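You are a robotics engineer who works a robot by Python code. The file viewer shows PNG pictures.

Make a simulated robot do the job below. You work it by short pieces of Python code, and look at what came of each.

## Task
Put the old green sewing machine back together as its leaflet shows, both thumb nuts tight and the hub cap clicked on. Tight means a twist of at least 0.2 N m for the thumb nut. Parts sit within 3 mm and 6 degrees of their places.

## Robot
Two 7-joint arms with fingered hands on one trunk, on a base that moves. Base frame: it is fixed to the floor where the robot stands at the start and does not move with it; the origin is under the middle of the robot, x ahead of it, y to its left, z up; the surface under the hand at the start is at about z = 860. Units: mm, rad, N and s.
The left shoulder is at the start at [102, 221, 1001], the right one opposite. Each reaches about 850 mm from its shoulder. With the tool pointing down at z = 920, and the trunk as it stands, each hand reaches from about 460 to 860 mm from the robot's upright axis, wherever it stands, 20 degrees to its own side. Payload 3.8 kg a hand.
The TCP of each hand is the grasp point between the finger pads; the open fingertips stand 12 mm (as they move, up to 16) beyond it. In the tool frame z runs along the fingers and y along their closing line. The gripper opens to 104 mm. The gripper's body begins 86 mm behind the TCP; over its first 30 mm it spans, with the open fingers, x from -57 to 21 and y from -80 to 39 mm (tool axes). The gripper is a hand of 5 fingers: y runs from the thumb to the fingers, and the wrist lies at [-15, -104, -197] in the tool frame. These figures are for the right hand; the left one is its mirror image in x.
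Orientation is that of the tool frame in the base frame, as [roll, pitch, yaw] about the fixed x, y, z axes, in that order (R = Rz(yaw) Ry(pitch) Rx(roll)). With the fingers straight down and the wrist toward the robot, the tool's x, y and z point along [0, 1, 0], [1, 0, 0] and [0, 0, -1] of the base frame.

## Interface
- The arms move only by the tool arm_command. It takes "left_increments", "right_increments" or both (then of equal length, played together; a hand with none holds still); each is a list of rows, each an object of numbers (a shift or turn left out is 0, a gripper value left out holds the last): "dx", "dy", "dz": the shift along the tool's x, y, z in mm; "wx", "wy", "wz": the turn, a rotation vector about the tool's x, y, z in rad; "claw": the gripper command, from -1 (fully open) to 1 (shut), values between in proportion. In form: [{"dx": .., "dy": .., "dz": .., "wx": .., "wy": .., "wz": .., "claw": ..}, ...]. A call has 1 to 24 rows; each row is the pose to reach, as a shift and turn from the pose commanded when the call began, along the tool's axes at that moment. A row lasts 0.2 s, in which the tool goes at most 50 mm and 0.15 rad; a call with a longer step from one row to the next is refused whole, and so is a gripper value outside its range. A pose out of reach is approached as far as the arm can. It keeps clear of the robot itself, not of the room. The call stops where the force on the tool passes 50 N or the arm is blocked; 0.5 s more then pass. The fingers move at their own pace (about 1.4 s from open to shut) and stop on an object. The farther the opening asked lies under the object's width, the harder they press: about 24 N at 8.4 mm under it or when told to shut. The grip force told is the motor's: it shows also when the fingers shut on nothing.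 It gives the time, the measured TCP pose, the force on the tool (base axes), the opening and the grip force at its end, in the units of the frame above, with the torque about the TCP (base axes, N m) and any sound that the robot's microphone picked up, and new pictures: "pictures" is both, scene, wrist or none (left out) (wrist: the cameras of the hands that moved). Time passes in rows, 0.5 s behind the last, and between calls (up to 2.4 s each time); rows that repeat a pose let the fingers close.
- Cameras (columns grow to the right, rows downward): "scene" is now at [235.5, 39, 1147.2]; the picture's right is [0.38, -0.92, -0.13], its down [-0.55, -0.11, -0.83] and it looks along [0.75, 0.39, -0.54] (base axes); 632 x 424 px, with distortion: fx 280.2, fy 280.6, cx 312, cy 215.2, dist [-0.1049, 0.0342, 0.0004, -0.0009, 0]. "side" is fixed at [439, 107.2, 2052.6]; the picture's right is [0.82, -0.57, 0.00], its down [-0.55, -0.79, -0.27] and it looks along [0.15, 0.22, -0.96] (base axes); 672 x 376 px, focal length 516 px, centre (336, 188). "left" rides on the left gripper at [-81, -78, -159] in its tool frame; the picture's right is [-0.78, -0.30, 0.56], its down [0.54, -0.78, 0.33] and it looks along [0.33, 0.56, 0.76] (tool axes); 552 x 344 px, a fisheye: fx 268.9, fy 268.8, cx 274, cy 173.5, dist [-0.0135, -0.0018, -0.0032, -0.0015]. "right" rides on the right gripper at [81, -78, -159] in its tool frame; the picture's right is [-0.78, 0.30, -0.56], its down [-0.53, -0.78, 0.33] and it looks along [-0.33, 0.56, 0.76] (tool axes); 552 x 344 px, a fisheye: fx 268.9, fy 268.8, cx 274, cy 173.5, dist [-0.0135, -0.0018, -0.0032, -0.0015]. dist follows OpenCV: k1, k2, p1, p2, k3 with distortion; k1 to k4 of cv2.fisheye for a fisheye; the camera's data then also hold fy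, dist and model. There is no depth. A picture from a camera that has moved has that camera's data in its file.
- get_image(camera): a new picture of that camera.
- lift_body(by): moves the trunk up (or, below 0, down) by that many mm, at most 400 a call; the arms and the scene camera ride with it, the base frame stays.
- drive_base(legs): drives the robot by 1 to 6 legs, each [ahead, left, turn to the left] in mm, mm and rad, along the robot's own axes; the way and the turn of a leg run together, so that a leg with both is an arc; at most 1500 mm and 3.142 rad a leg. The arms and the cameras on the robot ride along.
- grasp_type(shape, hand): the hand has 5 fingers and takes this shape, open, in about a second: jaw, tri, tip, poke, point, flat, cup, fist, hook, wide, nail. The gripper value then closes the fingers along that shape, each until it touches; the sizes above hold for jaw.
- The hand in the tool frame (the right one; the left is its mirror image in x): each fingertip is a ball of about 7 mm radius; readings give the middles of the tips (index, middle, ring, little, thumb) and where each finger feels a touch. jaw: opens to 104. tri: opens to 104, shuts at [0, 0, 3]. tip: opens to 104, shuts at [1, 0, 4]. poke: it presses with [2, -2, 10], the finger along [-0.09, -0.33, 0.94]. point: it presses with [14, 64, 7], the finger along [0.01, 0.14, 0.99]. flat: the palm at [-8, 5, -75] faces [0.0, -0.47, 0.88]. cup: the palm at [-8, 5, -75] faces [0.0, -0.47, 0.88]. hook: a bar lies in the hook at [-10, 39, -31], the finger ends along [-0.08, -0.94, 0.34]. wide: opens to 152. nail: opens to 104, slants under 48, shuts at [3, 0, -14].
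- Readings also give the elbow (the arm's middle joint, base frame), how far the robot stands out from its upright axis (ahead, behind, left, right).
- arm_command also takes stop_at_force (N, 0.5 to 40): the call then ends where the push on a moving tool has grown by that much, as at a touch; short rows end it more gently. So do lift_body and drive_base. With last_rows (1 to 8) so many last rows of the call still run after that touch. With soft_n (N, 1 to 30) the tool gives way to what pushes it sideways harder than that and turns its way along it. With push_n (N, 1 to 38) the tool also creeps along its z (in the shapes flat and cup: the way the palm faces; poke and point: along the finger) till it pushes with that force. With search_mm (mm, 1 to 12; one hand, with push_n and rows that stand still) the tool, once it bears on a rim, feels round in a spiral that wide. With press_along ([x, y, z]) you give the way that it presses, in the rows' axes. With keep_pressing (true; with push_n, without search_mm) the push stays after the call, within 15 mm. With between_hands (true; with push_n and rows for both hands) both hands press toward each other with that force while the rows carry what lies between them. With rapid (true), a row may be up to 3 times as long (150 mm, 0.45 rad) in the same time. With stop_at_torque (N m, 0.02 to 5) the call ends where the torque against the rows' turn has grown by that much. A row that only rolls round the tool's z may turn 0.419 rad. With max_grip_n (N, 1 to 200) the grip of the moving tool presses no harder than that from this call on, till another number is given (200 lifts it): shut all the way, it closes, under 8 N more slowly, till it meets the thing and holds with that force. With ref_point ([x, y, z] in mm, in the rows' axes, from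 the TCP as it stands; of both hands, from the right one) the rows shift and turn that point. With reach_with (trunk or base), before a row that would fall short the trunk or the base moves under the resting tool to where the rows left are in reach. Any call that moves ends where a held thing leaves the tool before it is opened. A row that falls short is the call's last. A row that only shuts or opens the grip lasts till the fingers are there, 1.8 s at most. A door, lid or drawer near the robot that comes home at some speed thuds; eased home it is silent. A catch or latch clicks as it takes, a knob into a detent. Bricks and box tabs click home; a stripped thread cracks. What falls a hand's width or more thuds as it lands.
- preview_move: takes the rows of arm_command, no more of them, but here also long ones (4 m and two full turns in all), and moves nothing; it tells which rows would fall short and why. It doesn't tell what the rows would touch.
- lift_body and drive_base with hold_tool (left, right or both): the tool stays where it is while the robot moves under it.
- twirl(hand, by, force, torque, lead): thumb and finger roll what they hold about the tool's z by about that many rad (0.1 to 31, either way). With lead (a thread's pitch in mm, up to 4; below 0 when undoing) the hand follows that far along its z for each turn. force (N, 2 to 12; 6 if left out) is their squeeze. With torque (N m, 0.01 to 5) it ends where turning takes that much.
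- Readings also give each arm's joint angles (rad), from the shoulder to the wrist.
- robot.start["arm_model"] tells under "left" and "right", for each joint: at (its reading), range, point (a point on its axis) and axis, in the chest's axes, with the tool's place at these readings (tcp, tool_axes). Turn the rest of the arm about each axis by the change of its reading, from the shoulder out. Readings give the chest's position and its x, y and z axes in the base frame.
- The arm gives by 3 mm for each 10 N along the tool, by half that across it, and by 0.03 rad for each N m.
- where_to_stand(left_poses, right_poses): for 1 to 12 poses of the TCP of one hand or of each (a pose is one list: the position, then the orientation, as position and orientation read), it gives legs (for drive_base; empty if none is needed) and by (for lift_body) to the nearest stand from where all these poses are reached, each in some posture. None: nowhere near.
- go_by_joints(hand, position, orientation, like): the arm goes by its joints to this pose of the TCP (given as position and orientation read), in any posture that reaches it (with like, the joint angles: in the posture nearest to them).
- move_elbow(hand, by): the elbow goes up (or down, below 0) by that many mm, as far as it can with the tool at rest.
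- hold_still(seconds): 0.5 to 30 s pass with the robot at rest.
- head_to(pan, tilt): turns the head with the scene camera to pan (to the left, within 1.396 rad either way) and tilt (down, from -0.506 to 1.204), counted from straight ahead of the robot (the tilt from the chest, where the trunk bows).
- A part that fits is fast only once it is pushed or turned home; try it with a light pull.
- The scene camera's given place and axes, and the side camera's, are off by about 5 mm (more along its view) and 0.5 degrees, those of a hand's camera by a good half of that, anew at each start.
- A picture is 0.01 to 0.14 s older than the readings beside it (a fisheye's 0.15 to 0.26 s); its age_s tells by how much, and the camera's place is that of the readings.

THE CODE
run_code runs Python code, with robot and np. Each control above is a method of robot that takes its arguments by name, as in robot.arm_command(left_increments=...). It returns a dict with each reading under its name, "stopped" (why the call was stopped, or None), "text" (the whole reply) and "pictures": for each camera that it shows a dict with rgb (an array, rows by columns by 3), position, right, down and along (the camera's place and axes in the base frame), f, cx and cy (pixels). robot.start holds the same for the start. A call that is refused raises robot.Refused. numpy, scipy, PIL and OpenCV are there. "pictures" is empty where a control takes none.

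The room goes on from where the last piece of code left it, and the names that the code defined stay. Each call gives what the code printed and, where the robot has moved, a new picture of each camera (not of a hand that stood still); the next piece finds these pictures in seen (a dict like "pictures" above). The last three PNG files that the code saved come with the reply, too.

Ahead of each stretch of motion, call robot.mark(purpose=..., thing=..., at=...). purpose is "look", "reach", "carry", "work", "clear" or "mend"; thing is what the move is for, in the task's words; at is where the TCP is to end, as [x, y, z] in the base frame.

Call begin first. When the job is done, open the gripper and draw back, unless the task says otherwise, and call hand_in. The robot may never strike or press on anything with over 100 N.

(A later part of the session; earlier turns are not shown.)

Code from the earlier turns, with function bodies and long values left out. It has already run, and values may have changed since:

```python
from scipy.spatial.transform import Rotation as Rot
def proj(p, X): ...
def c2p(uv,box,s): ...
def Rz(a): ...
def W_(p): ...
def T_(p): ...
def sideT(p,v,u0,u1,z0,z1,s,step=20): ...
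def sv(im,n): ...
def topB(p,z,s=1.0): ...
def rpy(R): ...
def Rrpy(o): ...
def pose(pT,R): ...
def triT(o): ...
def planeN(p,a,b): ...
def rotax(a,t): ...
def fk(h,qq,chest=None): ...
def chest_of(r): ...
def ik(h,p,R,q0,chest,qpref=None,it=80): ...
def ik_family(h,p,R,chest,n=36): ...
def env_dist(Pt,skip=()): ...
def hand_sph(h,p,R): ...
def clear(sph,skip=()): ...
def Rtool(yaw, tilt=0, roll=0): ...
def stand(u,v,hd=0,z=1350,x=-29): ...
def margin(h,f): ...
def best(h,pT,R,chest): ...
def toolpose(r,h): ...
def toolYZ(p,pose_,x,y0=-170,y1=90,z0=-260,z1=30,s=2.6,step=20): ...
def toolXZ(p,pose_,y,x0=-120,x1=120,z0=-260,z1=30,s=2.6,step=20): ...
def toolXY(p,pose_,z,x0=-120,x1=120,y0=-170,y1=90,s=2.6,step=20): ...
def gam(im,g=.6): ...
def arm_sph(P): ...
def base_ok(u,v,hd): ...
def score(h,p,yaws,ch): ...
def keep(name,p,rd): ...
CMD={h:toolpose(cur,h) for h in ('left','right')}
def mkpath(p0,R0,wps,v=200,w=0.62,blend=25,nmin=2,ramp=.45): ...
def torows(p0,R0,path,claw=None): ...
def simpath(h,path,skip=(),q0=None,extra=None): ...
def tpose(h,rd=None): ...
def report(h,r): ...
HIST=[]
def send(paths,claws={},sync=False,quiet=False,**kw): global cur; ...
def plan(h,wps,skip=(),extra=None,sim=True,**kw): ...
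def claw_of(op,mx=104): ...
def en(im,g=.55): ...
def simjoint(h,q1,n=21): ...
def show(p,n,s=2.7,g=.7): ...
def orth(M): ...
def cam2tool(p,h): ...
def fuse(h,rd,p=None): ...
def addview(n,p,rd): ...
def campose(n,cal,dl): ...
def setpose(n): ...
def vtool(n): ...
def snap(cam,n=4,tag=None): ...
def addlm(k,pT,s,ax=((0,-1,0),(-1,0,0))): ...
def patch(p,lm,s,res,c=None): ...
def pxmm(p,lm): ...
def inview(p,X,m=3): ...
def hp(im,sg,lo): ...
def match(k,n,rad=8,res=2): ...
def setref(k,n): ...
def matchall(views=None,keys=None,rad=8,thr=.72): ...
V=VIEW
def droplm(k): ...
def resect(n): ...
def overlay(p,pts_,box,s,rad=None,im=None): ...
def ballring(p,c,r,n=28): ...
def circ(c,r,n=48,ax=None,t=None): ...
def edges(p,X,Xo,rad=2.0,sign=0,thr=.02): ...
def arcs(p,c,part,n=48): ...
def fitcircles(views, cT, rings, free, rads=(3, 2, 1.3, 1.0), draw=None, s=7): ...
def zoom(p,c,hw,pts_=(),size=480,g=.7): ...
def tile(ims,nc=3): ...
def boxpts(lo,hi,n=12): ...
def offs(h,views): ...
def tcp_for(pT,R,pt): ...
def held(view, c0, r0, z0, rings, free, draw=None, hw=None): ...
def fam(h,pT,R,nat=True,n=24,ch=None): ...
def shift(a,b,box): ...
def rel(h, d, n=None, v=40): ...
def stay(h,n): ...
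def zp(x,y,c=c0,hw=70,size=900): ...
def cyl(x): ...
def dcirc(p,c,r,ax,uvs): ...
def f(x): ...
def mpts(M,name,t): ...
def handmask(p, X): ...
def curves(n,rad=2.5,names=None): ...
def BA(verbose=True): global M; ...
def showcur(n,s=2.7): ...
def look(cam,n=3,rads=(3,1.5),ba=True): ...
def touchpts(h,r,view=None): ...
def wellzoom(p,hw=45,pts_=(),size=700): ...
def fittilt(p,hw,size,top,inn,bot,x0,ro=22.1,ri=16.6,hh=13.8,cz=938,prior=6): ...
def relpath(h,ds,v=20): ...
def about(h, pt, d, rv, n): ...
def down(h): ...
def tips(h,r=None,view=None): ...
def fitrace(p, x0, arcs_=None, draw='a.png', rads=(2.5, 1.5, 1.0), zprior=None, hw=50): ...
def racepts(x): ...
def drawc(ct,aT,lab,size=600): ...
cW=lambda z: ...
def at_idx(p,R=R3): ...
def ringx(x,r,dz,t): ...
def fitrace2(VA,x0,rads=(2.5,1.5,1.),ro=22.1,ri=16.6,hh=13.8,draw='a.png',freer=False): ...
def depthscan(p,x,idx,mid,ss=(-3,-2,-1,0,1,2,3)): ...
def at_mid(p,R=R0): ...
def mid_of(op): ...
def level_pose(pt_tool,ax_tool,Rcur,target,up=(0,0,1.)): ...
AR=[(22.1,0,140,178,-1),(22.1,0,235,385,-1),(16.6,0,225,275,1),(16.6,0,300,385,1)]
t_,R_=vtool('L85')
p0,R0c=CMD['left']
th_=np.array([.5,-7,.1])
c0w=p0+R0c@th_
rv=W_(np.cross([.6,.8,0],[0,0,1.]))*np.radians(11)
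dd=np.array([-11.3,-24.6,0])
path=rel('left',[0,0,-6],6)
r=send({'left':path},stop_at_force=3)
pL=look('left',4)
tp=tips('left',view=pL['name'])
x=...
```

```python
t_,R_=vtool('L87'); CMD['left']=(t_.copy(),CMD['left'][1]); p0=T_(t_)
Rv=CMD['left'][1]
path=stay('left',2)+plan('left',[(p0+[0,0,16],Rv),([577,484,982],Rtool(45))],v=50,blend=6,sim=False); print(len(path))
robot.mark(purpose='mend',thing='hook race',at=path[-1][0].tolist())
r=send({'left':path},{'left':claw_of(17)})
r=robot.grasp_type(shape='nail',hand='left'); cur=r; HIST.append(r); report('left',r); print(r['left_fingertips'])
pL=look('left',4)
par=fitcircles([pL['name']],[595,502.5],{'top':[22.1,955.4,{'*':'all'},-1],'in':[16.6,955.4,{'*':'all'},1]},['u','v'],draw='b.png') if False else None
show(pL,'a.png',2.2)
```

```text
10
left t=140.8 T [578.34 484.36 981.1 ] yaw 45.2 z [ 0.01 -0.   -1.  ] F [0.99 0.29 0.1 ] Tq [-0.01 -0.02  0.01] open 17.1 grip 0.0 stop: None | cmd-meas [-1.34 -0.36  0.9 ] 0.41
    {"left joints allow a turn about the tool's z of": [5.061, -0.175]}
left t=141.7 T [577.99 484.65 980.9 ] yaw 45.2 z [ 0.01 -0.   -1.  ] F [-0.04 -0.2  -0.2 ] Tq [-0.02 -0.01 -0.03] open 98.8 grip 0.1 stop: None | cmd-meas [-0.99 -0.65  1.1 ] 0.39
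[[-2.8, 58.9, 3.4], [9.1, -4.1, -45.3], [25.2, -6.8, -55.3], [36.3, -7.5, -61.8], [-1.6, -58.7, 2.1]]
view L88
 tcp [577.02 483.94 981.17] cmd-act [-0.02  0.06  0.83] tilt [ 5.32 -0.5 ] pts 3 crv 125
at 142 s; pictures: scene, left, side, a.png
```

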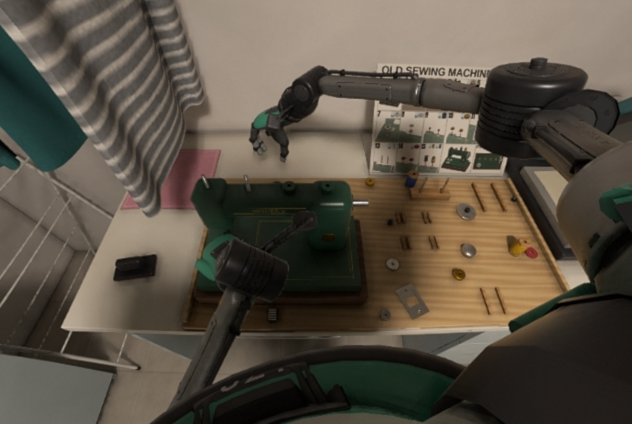

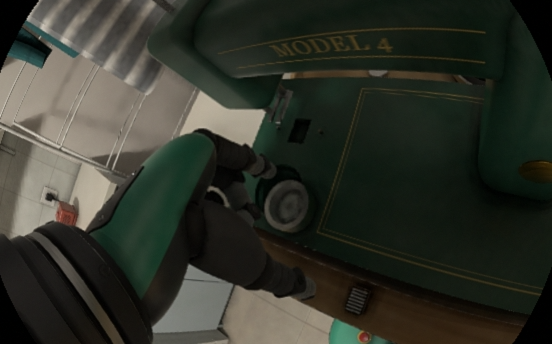

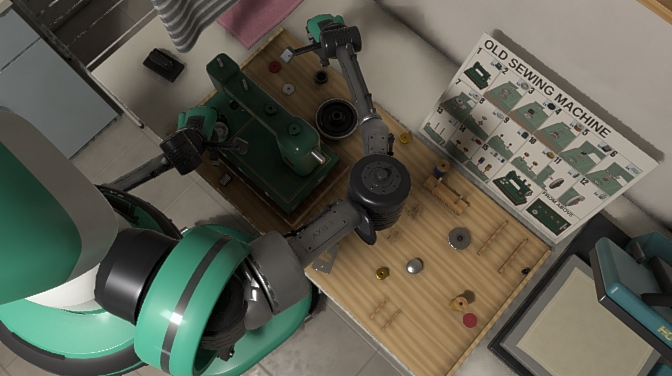

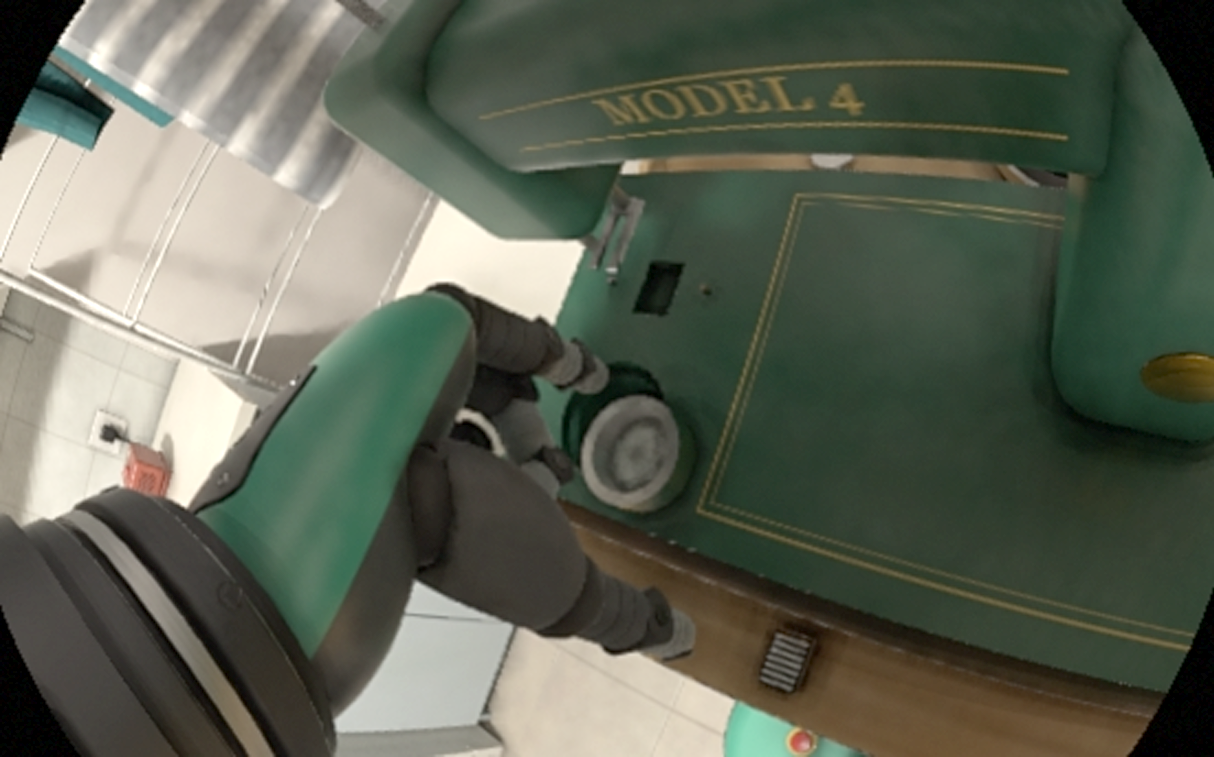

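```python
x=fitrace(pL,[595,502.5,955.4,0,0],[(22.1,0,0,360,-1)],rads=(4,3,2,1.2),hw=50,zprior=(955.4,.05),draw=None); racepts(x)
sv(zoom(pL,proj(pL,W_(x[:3])),40,[circ(W_(x[:3]),22.1,36),circ(W_(x[:3]),16.6,36),circ(W_(x[:3]-[0,0,13.8]),22.1,36)],800,.6),'b.png')
RC=x[:2].copy()
R45=Rtool(45)
tg=tcp_for([RC[0],RC[1],972],R45,[0,0,-13.5]); print(tg)
CMD['left']=(CMD['left'][0],R45)
path=plan('left',[(tg+[0,0,8],R45),(tg+[0,0,2],R45)],v=45,blend=3); path+=[path[-1]]*3
robot.mark(purpose='mend',thing='hook race',at=W_(tg).tolist())
r=send({'left':path},{'left':claw_of(48)},max_grip_n=6)
print(r['left_fingertips'])
pL=look('left',6); tp=tips('left',view=pL['name']); print(tp[[0,4]])
t_,R_=vtool(pL['name'])
sv(zoom(pL,proj(pL,t_+R_@[0,0,-8]),52,[np.vstack([ballring(pL,W_(a),7) for a in tp[[0,4]]])],1000,.6),'a.png')
```

```text
[594.9  502.97 955.42  -0.01  -0.03] n 86 med 0.16 tilt 1.5
 bottom centre off [-10.71 -23.06   7.33]
   high top [599.93 524.49 956.02] radial -3.2
   high bot [600.02 524.85 942.23] radial -2.8
   low top [589.87 481.46 954.83] radial -47.4
   low inner [591.12 486.82 954.97] radial -41.9
   low bot [589.96 481.83 941.03] radial -47.0
[0.23 0.97]
[594.9  502.97 958.5 ]
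 sim left rows 7 ik True hand (15.7, 'head', 15, 4) arm (142.5, 'arm', 11, 6) jmargin 0.22 elbow [ 230.  579. 1057.] q [ 0.01  0.1  -0.79  2.04 -0.54 -1.71  1.08]
 preview: every row is in reach
left t=144.1 T [596.41 502.51 959.8 ] yaw 45.2 z [ 0.01 -0.   -1.  ] F [-0.28  0.58  0.2 ] Tq [-0.02 -0.03  0.01] open 49.0 grip 0.0 stop: None | cmd-meas [-1.51  0.47  0.7 ] 0.39
    {'left_mean force': [0.28, -0.24, -0.17], 'right_mean force': [-0.27, 0.27, 0.13], "left joints allow a turn about the tool's z of": [4.887, -0.349]}
[[-1.6, 31.1, -13.3], [8.7, -4.0, -47.0], [25.0, -6.9, -56.4], [36.3, -7.5, -61.8], [-0.9, -31.0, -14.7]]
view L89
 tcp [595.43 503.49 959.53] cmd-act [-0.53 -0.51  0.97] tilt [ 4.77 -1.32] pts 2 crv 115
[[618.38 524.48 972.91]
 [574.19 480.84 974.16]]
at 144 s; pictures: scene, left, side, b.png, a.png
```

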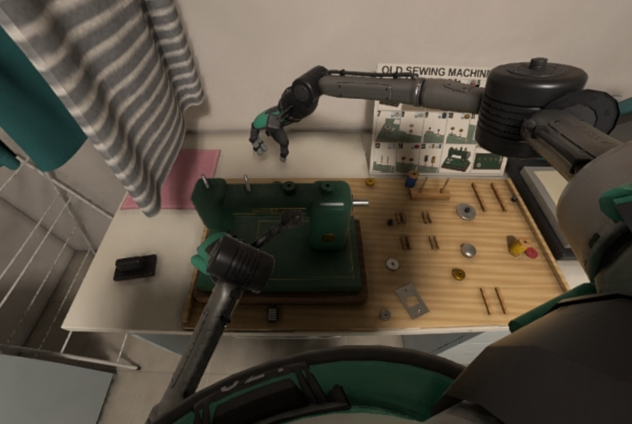

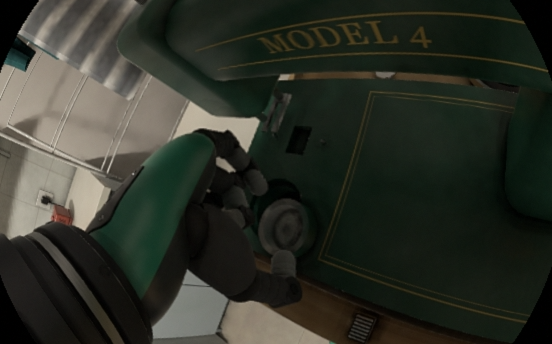

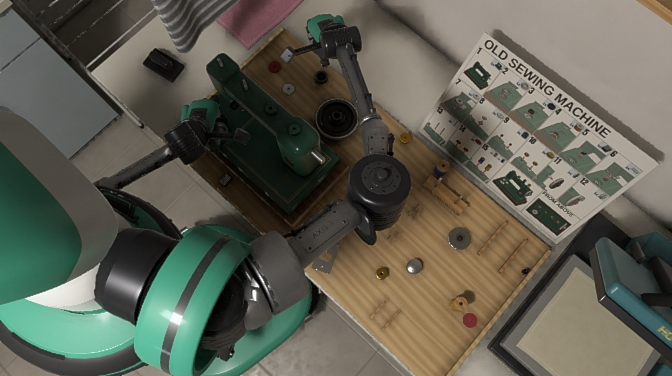

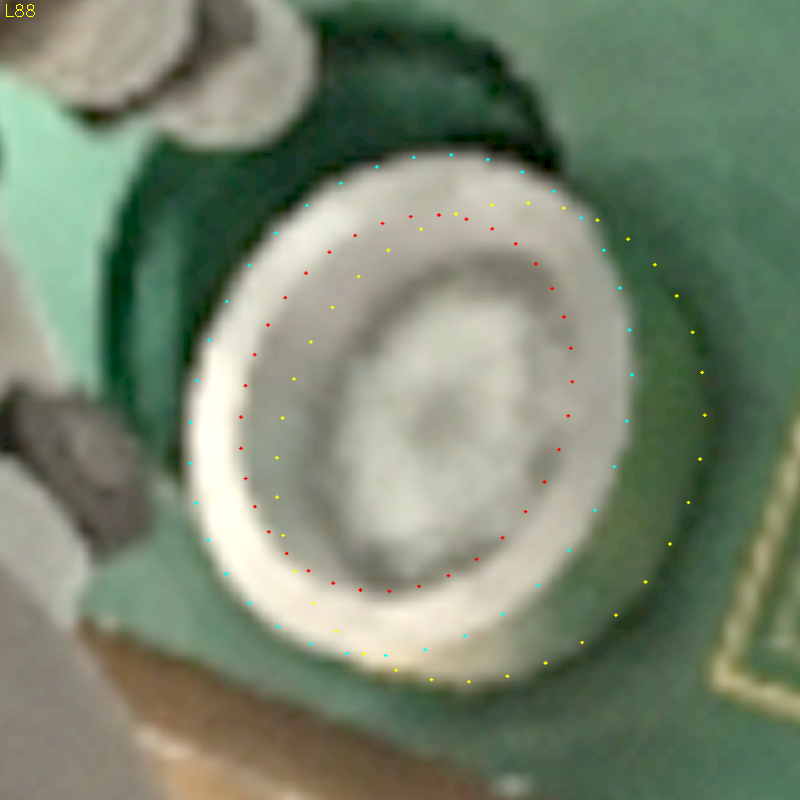

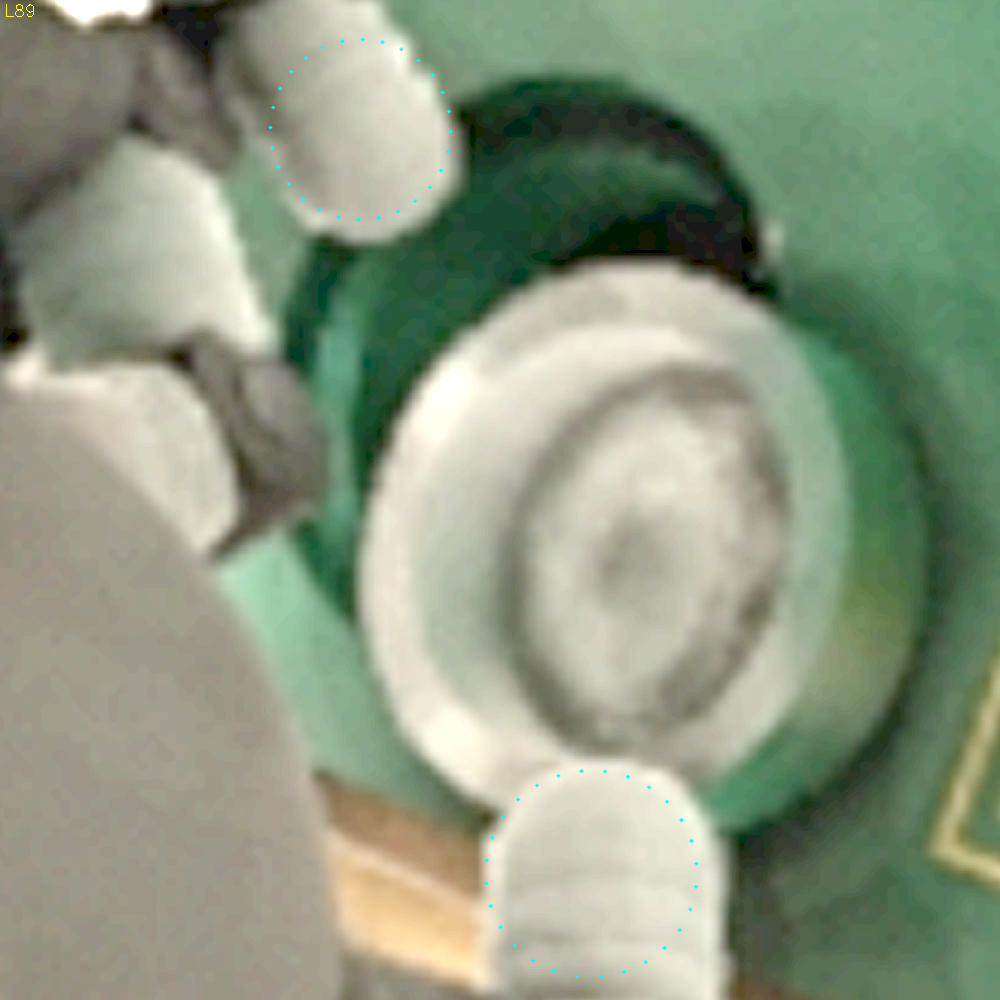

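```python
par=fitcircles(['L88','L89'],RC,{'top':[22.1,955.4,{'L88':'all','L89':(-40,195)},-1],'bot':[22.1,941.6,{'*':(-130,-30)},0]},['u','v','top.z','top.r'],draw='b.png')
RC=np.array([par['u'],par['v']])
t_,R_=vtool('L89'); err=T_(CMD['left'][0]-t_); print(err)
tg=tcp_for([RC[0],RC[1],960.2],R45,[-2,0,-14])+[err[0]*.7,err[1]*.7,0.3]
path=plan('left',[(tg+[0,0,4],R45),(tg,R45)],v=20,blend=1,sim=False); path+=[path[-1]]
r=send({'left':path},stop_at_force=3)
pL=look('left',4); tp=tips('left',view=pL['name']); print(tp[[0,4]],r.get('left_touch'))
t_,R_=vtool(pL['name']); print('race in tool',R_.T@(W_([RC[0],RC[1],955.4])-t_))
sv(zoom(pL,proj(pL,t_+R_@[0,0,-8]),56,[np.vstack([ballring(pL,W_(a),7) for a in tp[[0,4]]])],1000,.6),'a.png')
```

```text
{'u': 594.76, 'v': 503.06, 'top.z': 955.23, 'top.r': 22.35} n 100 med 0.17
[-0.53 -0.51  0.97]
left t=145.8 T [594.39 503.99 946.2 ] yaw 45.2 z [ 0.01 -0.   -1.  ] F [-0.28 -0.35  0.9 ] Tq [0.   0.   0.04] open 48.9 grip 0.0 stop: None | cmd-meas [-1.41  0.13  0.3 ] 0.39
    {"left joints allow a turn about the tool's z of": [4.887, -0.349]}
view L90
 tcp [592.98 504.3  945.86] cmd-act [-0.   -0.18  0.64] tilt [5.06 0.88] pts 4 crv 110
[[615.93 525.27 959.29]
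 [570.9  480.91 959.83]] None
race in tool [-2.16  0.41 -9.53]
at 146 s; pictures: scene, left, side, b.png, a.png
```

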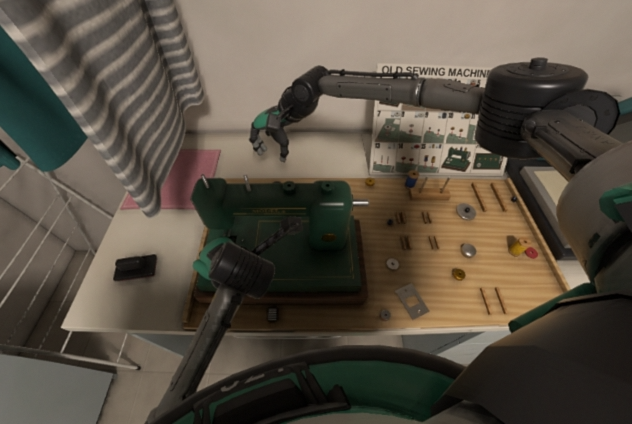

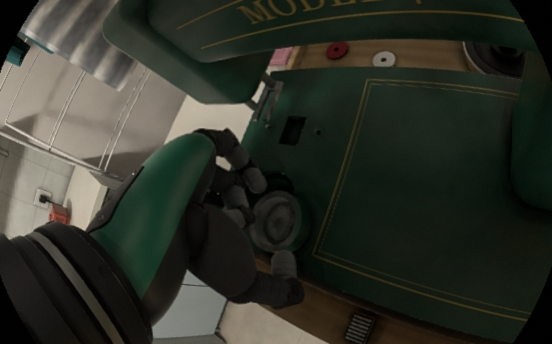

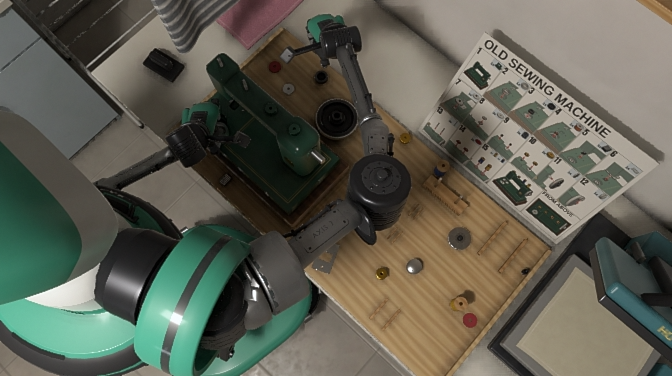

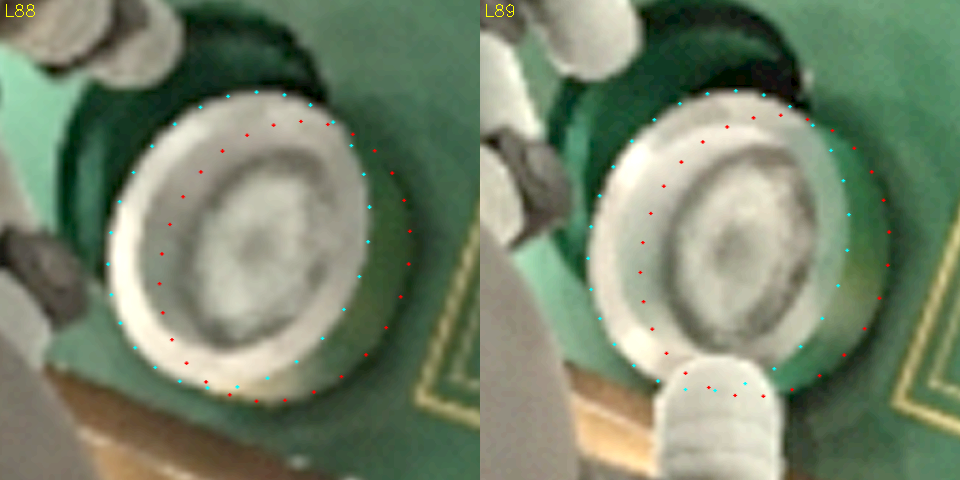

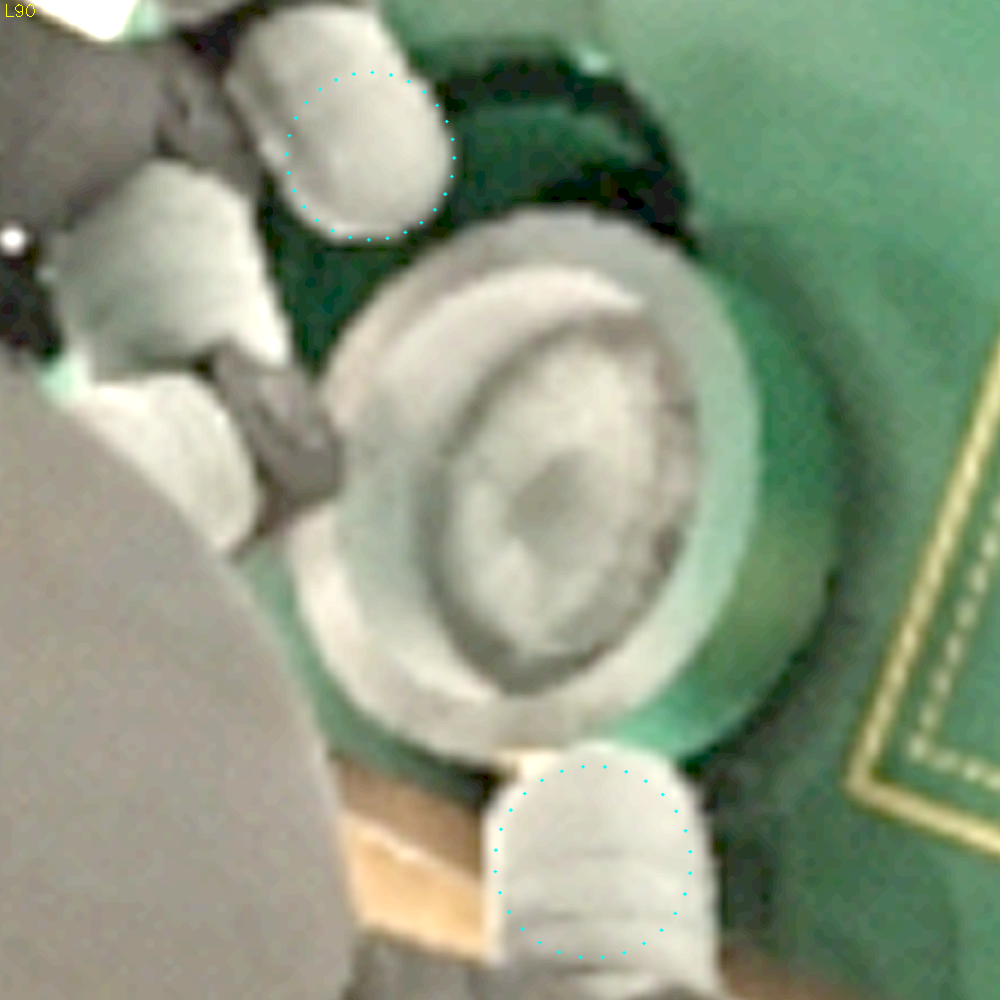

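```python
r=send({'left':stay('left',2)},{'left':1.0},max_grip_n=6)
print(r['left_fingertips'],r.get('left_touch'))
pL=look('left',4); tp=tips('left',view=pL['name']); print(tp[[0,4]]); print(touchpts('left',r,pL['name']))
t_,R_=vtool(pL['name'])
x=fitrace(pL,[RC[0],RC[1],955.3,0,0],[(22.3,0,-50,25,-1),(22.3,0,65,195,-1),(22.1,-13.8,-120,-30,0)],rads=(3,2,1.2),hw=50,zprior=(955.3,.1),draw=None)
sv(zoom(pL,proj(pL,t_+R_@[0,0,-8]),56,[np.vstack([ballring(pL,W_(a),7) for a in tp[[0,4]]]),circ(W_([RC[0],RC[1],955.3]),22.2,36)],1000,.6),'a.png')
```

```text
left t=147.3 T [592.36 503.63 946.7 ] yaw 45.2 z [ 0.01 -0.   -1.  ] F [-0.74 -0.55  2.7 ] Tq [0.01 0.02 0.  ] open 37.3 grip 4.9 stop: None | cmd-meas [ 0.62  0.49 -0.2 ] 0.4
    {'left_mean force': [-0.49, -0.06, 1.11], 'left_touch': [[-1.5, 20.4, -9.6], None, None, None, [-2.8, -22.8, -9.4]], 'right_mean force': [-0.01, -0.03, 0.05], "left joints allow a turn about the tool's z of": [4.887, -0.349]}
[[-2.3, 24.9, -13.2], [9.1, -3.8, -54.2], [25.2, -6.7, -61.3], [36.7, -6.3, -67.0], [-0.8, -26.8, -15.4]] [[-1.5, 20.4, -9.6], None, None, None, [-2.8, -22.8, -9.4]]
view L91
 tcp [592.98 504.15 946.79] cmd-act [ 0.   -0.03 -0.29] tilt [5.14 0.54] pts 4 crv 112
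[[612.06 520.22 960.09]
 [574.61 484.53 962.08]]
[array([608.34, 517.59, 956.47]), None, None, None, array([578.88, 485.97, 956.11])]
[594.65 503.2  955.26  -0.     0.01] n 68 med 0.18 tilt 0.6
 bottom centre off [-10.98 -23.32   7.16]
at 147 s; pictures: scene, left, side, a.png
```

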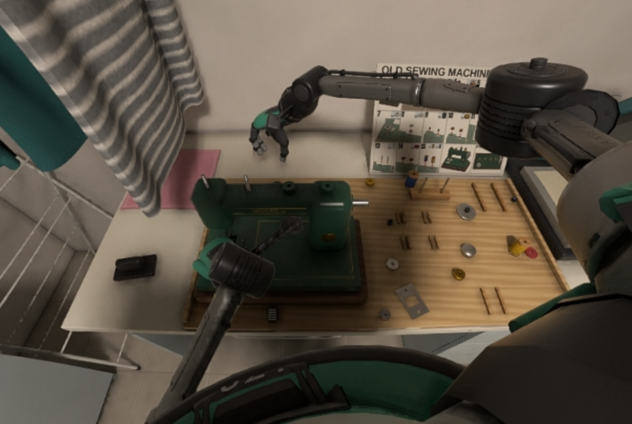

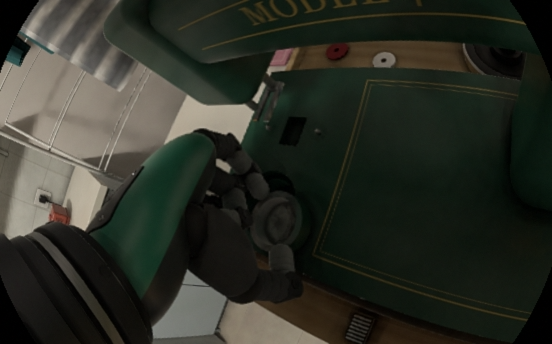

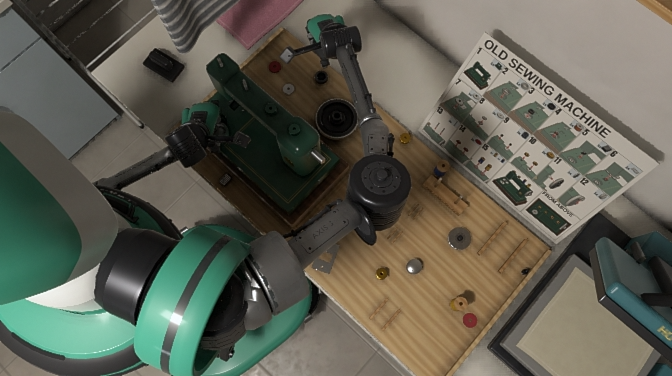

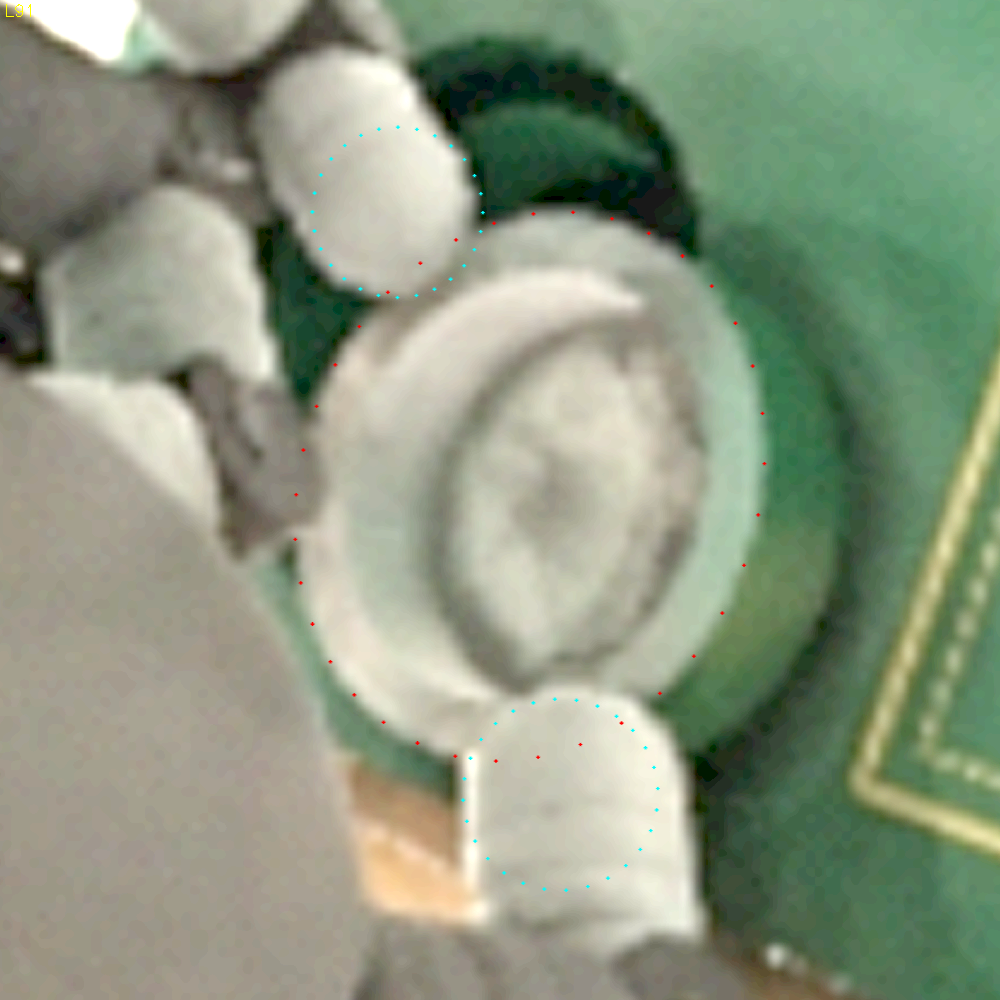

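```python
Rn=Rtool(45,0,-1)
p0=T_(CMD['left'][0]); c_=T_(CMD['left'][0]+R45@np.array([-2,0,-14.]))
tg=tcp_for(c_+[0,0,-4.2],Rn,[-2,0,-14])
path=stay('left',2)+plan('left',[(tg,Rn)],v=12,sim=False); path+=[path[-1]]
r=send({'left':path},{'left':claw_of(49)})
r=send({'left':stay('left',2)},{'left':1.0},max_grip_n=7)
print(r['left_fingertips'],r.get('left_touch'))
pL=look('left',6); tp=tips('left',view=pL['name']); print(tp[[0,4]]); print(touchpts('left',r,pL['name']))
t_,R_=vtool(pL['name'])
AR2=[(22.3,0,-50,25,-1),(22.3,0,65,195,-1),(22.1,-13.8,-120,-30,0)]
x=fitrace(pL,[RC[0],RC[1],955.3,0,0],AR2,rads=(3,2,1.2),hw=50,zprior=(955.3,.02),draw=None)
print('race in tool',R_.T@(W_(x[:3])-t_))
sv(zoom(pL,proj(pL,t_+R_@[0,0,-8]),56,[np.vstack([ballring(pL,W_(a),7) for a in tp[[0,4]]]),circ(W_(x[:3]),22.2,36)],1000,.6),'a.png')
```

```text
left t=150.0 T [593.76 503.93 941.1 ] yaw 45.3 z [ 0.01  0.01 -1.  ] F [-0.11  0.43  0.2 ] Tq [-0.01 -0.06  0.01] open 48.9 grip 0.0 stop: None | cmd-meas [-0.61  0.36  1.2 ] 0.38
    {"left joints allow a turn about the tool's z of": [4.887, -0.349]}
left t=151.5 T [593.64 503.85 940.7 ] yaw 45.3 z [ 0.01  0.01 -1.  ] F [-0.11 -0.49 -0.2 ] Tq [-0.01  0.01  0.  ] open 37.7 grip 7.4 stop: None | cmd-meas [-0.49  0.44  1.6 ] 0.38
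    {'left_mean force': [-0.06, -0.09, -0.08], 'left_touch': [[-1.1, 20.4, -14.5], None, None, None, [-2.4, -21.6, -13.7]], 'right_mean force': [0.05, -0.25, 0.04], "left joints allow a turn about the tool's z of": [4.887, -0.349]}
[[-2.6, 26.3, -13.8], [9.6, -4.4, -54.4], [24.5, -6.5, -62.1], [36.3, -8.7, -67.5], [-1.5, -27.5, -14.9]] [[-1.1, 20.4, -14.5], None, None, None, [-2.4, -21.6, -13.7]]
view L92
 tcp [593.25 505.14 941.46] cmd-act [-0.1  -0.85  0.84] tilt [12.94  9.  ] pts 3 crv 110
[[613.42 521.88 955.67]
 [574.79 484.4  955.94]]
[array([608.19, 518.73, 956.28]), None, None, None, array([579.59, 487.97, 954.83])]
[595.41 503.3  955.3   -0.     0.  ] n 67 med 0.13 tilt 0.2
 bottom centre off [-10.26 -23.14   7.2 ]
race in tool [ -2.87   0.42 -13.82]
at 152 s; pictures: scene, left, side, a.png
```

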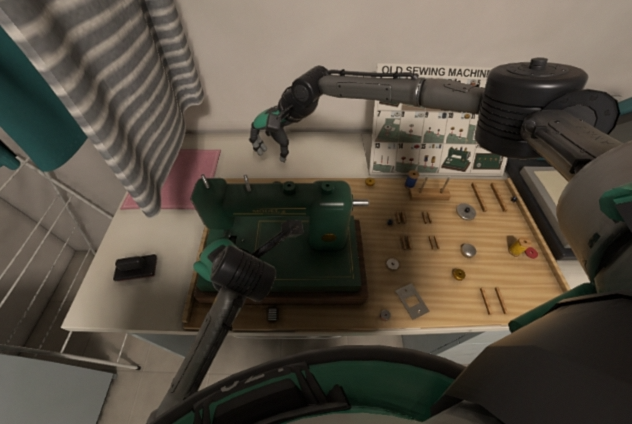

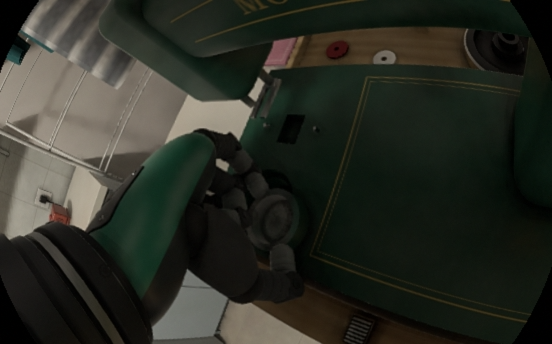

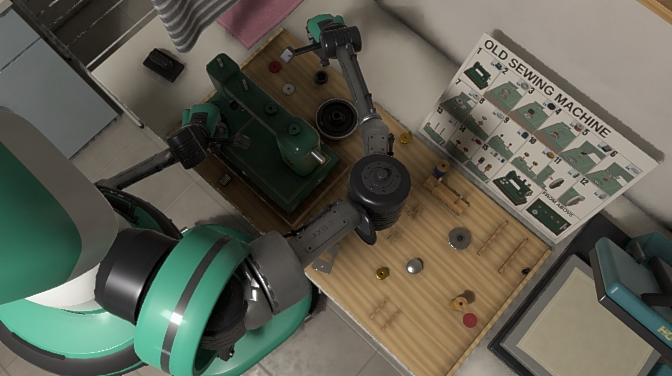

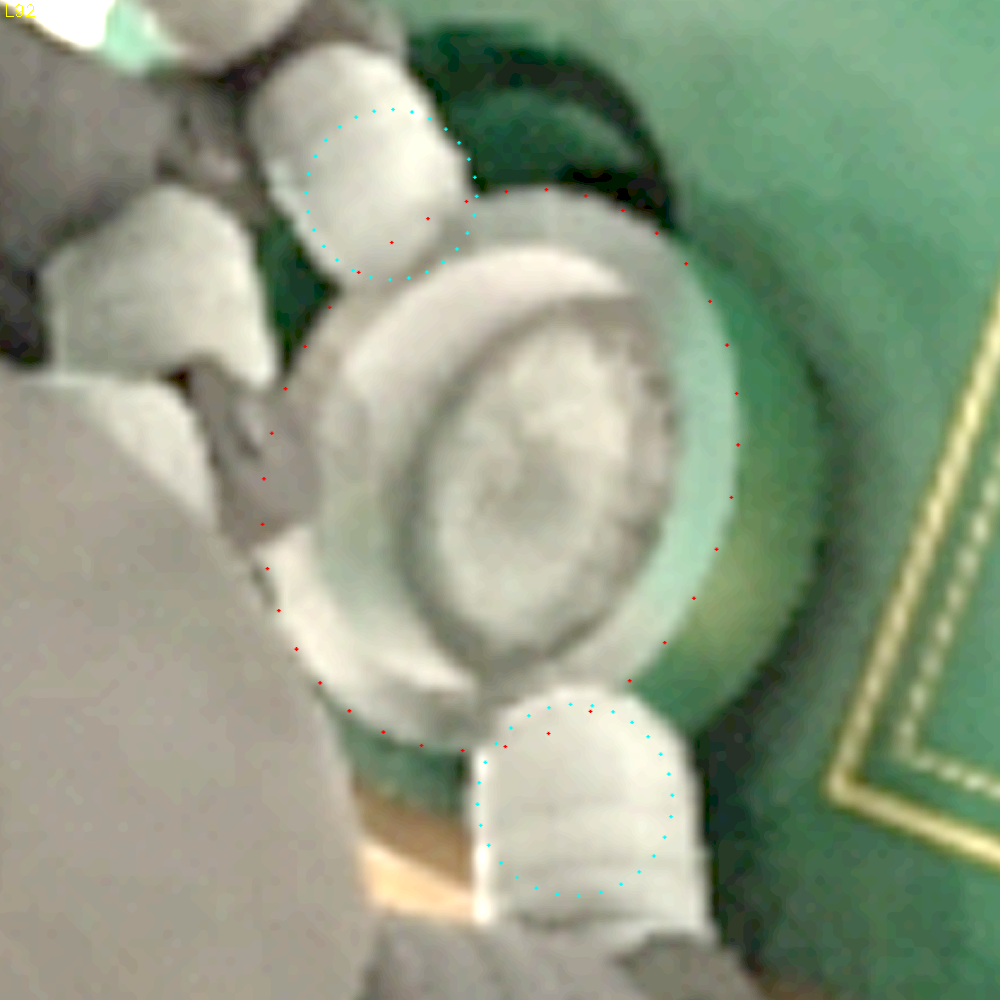

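```python
PT=R_.T@(W_(x[:3])-t_); err=T_(CMD['left'][0]-t_); print(PT,err)
def at_pt(p,pt,R,e=(0,0,0)): return (tcp_for(p,R,pt)+np.array(e),R)
e=err*[.5,.5,.8]
wps=[at_pt([x[0],x[1],959.5],PT,Rn,e),at_pt([605.7,526.4,959.5],PT,Rn,e),at_pt([605.7,526.4,953.2],PT,Rn,e)]
path=plan('left',wps,v=25,blend=2.5); path+=[path[-1]]*3; print(len(path))
robot.mark(purpose='carry',thing='hook race',at=path[-1][0].tolist())
r=send({'left':path})
print(r['left_fingertips'],r.get('left_touch'))
pL=look('left',6); tp=tips('left',view=pL['name']); print(tp[[0,4]])
t_,R_=vtool(pL['name']); pred=T_(t_+R_@PT); print('pred',pred)
x=fitrace(pL,[*pred,0,0],AR2,rads=(3,2,1.2),hw=50,zprior=(pred[2],.02),draw='a.png'); print('race in tool',R_.T@(W_(x[:3])-t_))
```

```text
[ -2.87   0.42 -13.82] [-0.1  -0.85  0.84]
 sim left rows 10 ik True hand (10.0, 'head', 10, 7) arm (130.7, 'head', 11, 9) jmargin 0.34 elbow [ 226.  596. 1058.] q [ 0.01  0.16 -0.75  2.   -0.49 -1.63  1.1 ]
 preview: every row is in reach
13
left t=154.2 T [604.73 529.64 940.2 ] yaw 45.3 z [ 0.01  0.01 -1.  ] F [-0.13  0.34 -1.6 ] Tq [ 0.    0.02 -0.01] open 37.6 grip 6.2 stop: None | cmd-meas [-1.24 -1.76 -0.16] 0.38
    {'left_mean force': [0.41, 0.36, -0.8], 'left_touch': [[-1.1, 21.0, -13.9], None, None, None, [-2.2, -22.5, -13.5]], 'right_mean force': [-0.05, 0.28, -0.02], "left joints allow a turn about the tool's z of": [4.712, -0.698]}
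[[-2.6, 26.3, -13.8], [8.3, -2.5, -59.9], [25.7, -4.4, -65.6], [37.3, -6.2, -71.3], [-1.5, -27.5, -14.9]] [[-1.1, 21.0, -13.9], None, None, None, [-2.2, -22.5, -13.5]]
view L93
 tcp [603.92 528.86 939.04] cmd-act [-0.43 -0.98  1.  ] tilt [13.45  8.81] pts 3 crv 110
[[624.09 545.6  953.26]
 [585.44 508.13 953.51]]
pred [606.07 527.02 952.88]
[605.93 526.86 952.88  -0.     0.01] n 71 med 0.14 tilt 0.6
 bottom centre off [0.27 0.33 4.78]
race in tool [ -2.88   0.21 -13.83]
at 154 s; pictures: scene, left, side, a.png
```

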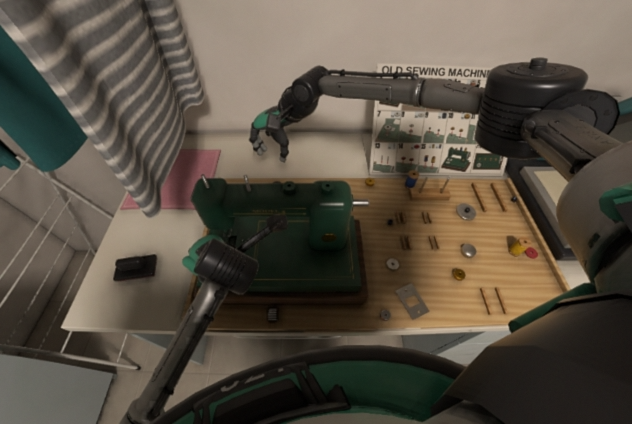

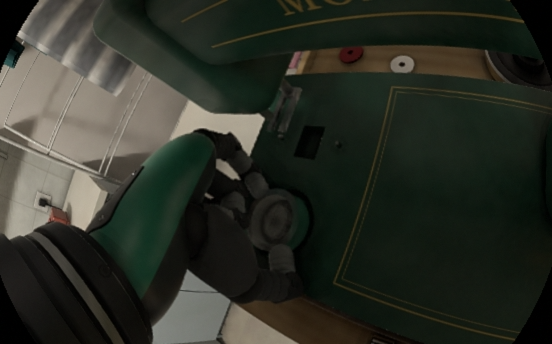

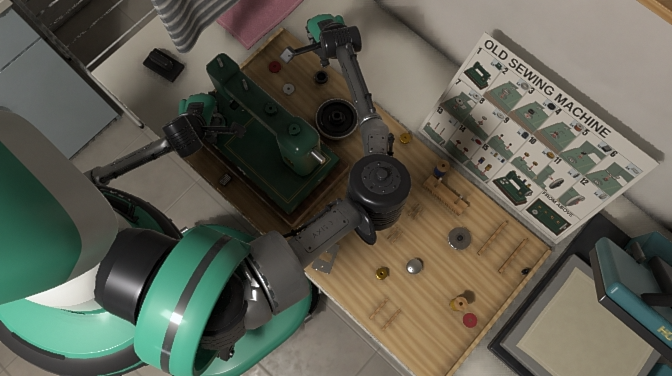

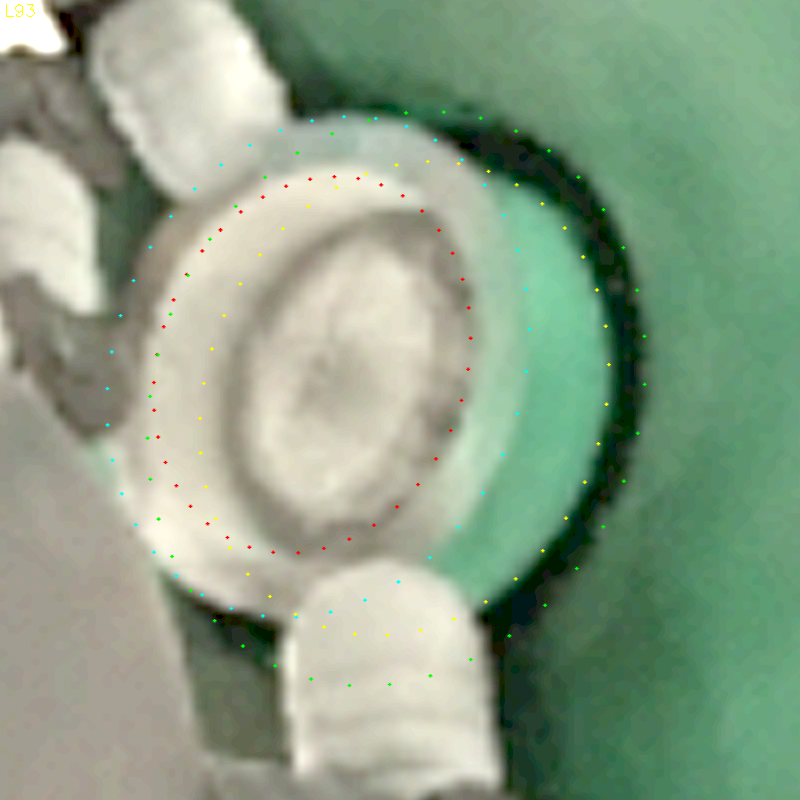

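```python
path=relpath('left',[[-.25,-.45,-1.5],[-.25,-.45,-5.2]],v=6); path+=[path[-1]]*2; print(len(path))
r=send({'left':path},stop_at_force=4)
print(r['left_fingertips'],r.get('left_touch'))
pL=look('left',6); tp=tips('left',view=pL['name']); print(tp[[0,4]])
t_,R_=vtool(pL['name']); pred=T_(t_+R_@PT); print('pred',pred)
x=fitrace(pL,[*pred,0,0],AR2[:2],rads=(3,2,1.2),hw=50,zprior=(pred[2],.02),draw='a.png'); print('race in tool',R_.T@(W_(x[:3])-t_))
```

```text
8
left t=156.1 T [602.75 527.22 935.7 ] yaw 45.3 z [ 0.01  0.01 -1.  ] F [ 0.21 -0.87  0.8 ] Tq [-0.06  0.01  0.02] open 37.6 grip 7.1 stop: None | cmd-meas [ 0.5   0.21 -0.86] 0.38
    {'left_mean force': [0.01, 0.25, 0.67], 'left_touch': [[-0.8, 20.1, -13.7], None, None, None, [-1.8, -22.5, -13.3]], 'right_mean force': [-0.43, -0.05, -0.04], "left joints allow a turn about the tool's z of": [4.712, -0.698]}
[[-2.6, 26.3, -13.8], [8.3, -2.5, -59.9], [25.7, -4.4, -65.6], [37.3, -6.2, -71.3], [-1.5, -27.5, -14.9]] [[-0.8, 20.1, -13.7], None, None, None, [-1.8, -22.5, -13.3]]
view L94
 tcp [602.81 528.   935.34] cmd-act [ 0.43 -0.58 -0.5 ] tilt [13.4   7.93] pts 4 crv 106
[[622.96 544.77 949.55]
 [584.35 507.28 949.83]]
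pred [604.96 526.18 949.18]
[604.91 525.24 949.18   0.    -0.06] n 45 med 0.21 tilt 3.4
 bottom centre off [-0.82 -0.34  1.11]
race in tool [ -3.49  -0.28 -13.83]
at 156 s; pictures: scene, left, side, a.png
```

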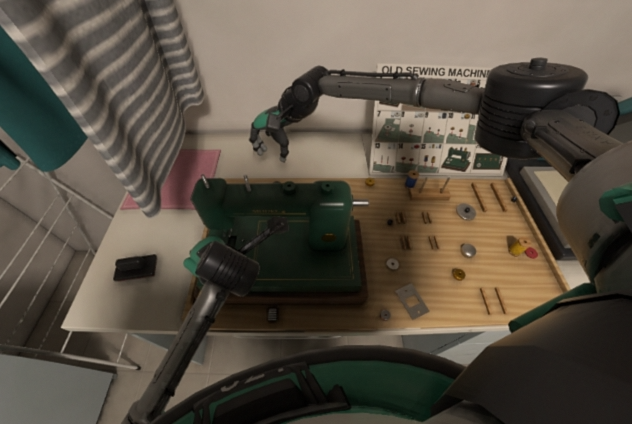

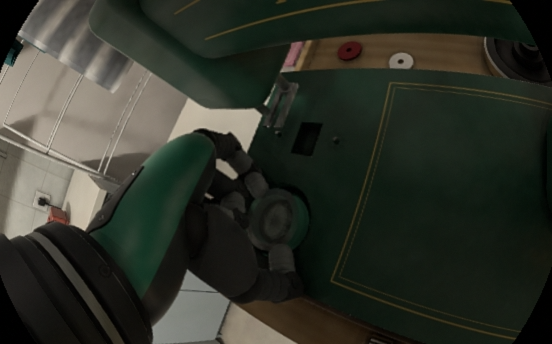

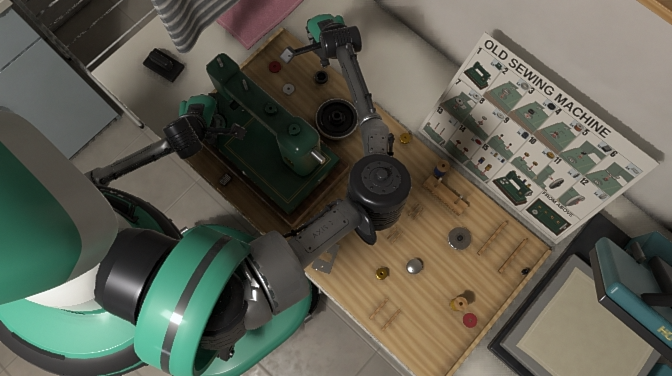

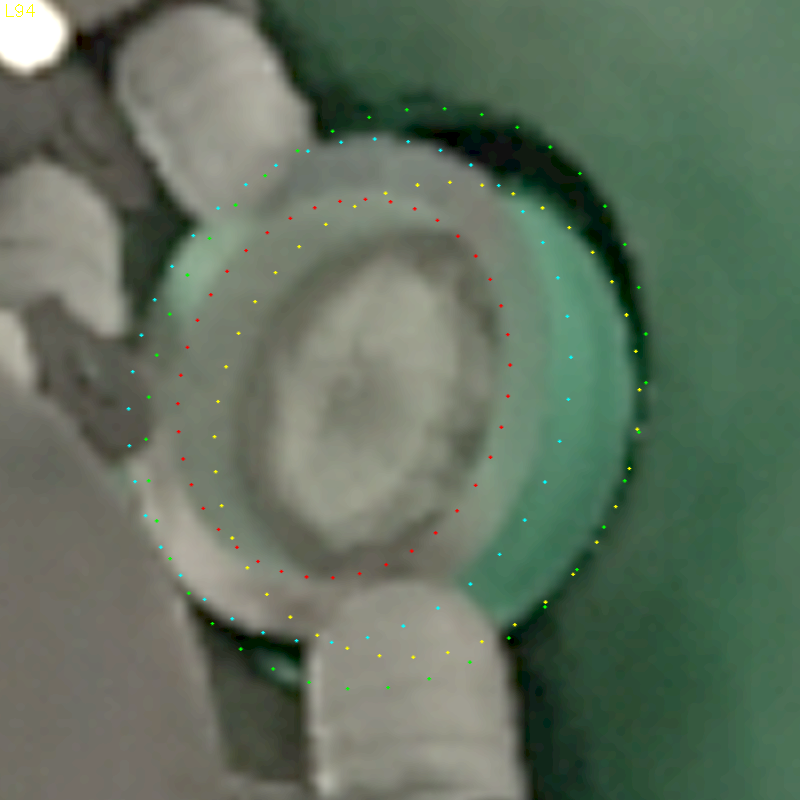

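```python
def heldview(n,pt,r_=22.2,hh=13.8,hw=40,size=700,ri=None):
    p=V[n]; t_,R_=vtool(n); c=t_+R_@np.array(pt); cs=[circ(c,r_,36),circ(c-[0,0,hh],r_,36)]+([circ(c,ri,24)] if ri else [])
    return zoom(p,proj(p,c),hw,cs,size,.6)
sv(tile([heldview('L93',PT),heldview('L94',PT)]),'a.png')
```

```text
at 156 s; pictures: a.png
```

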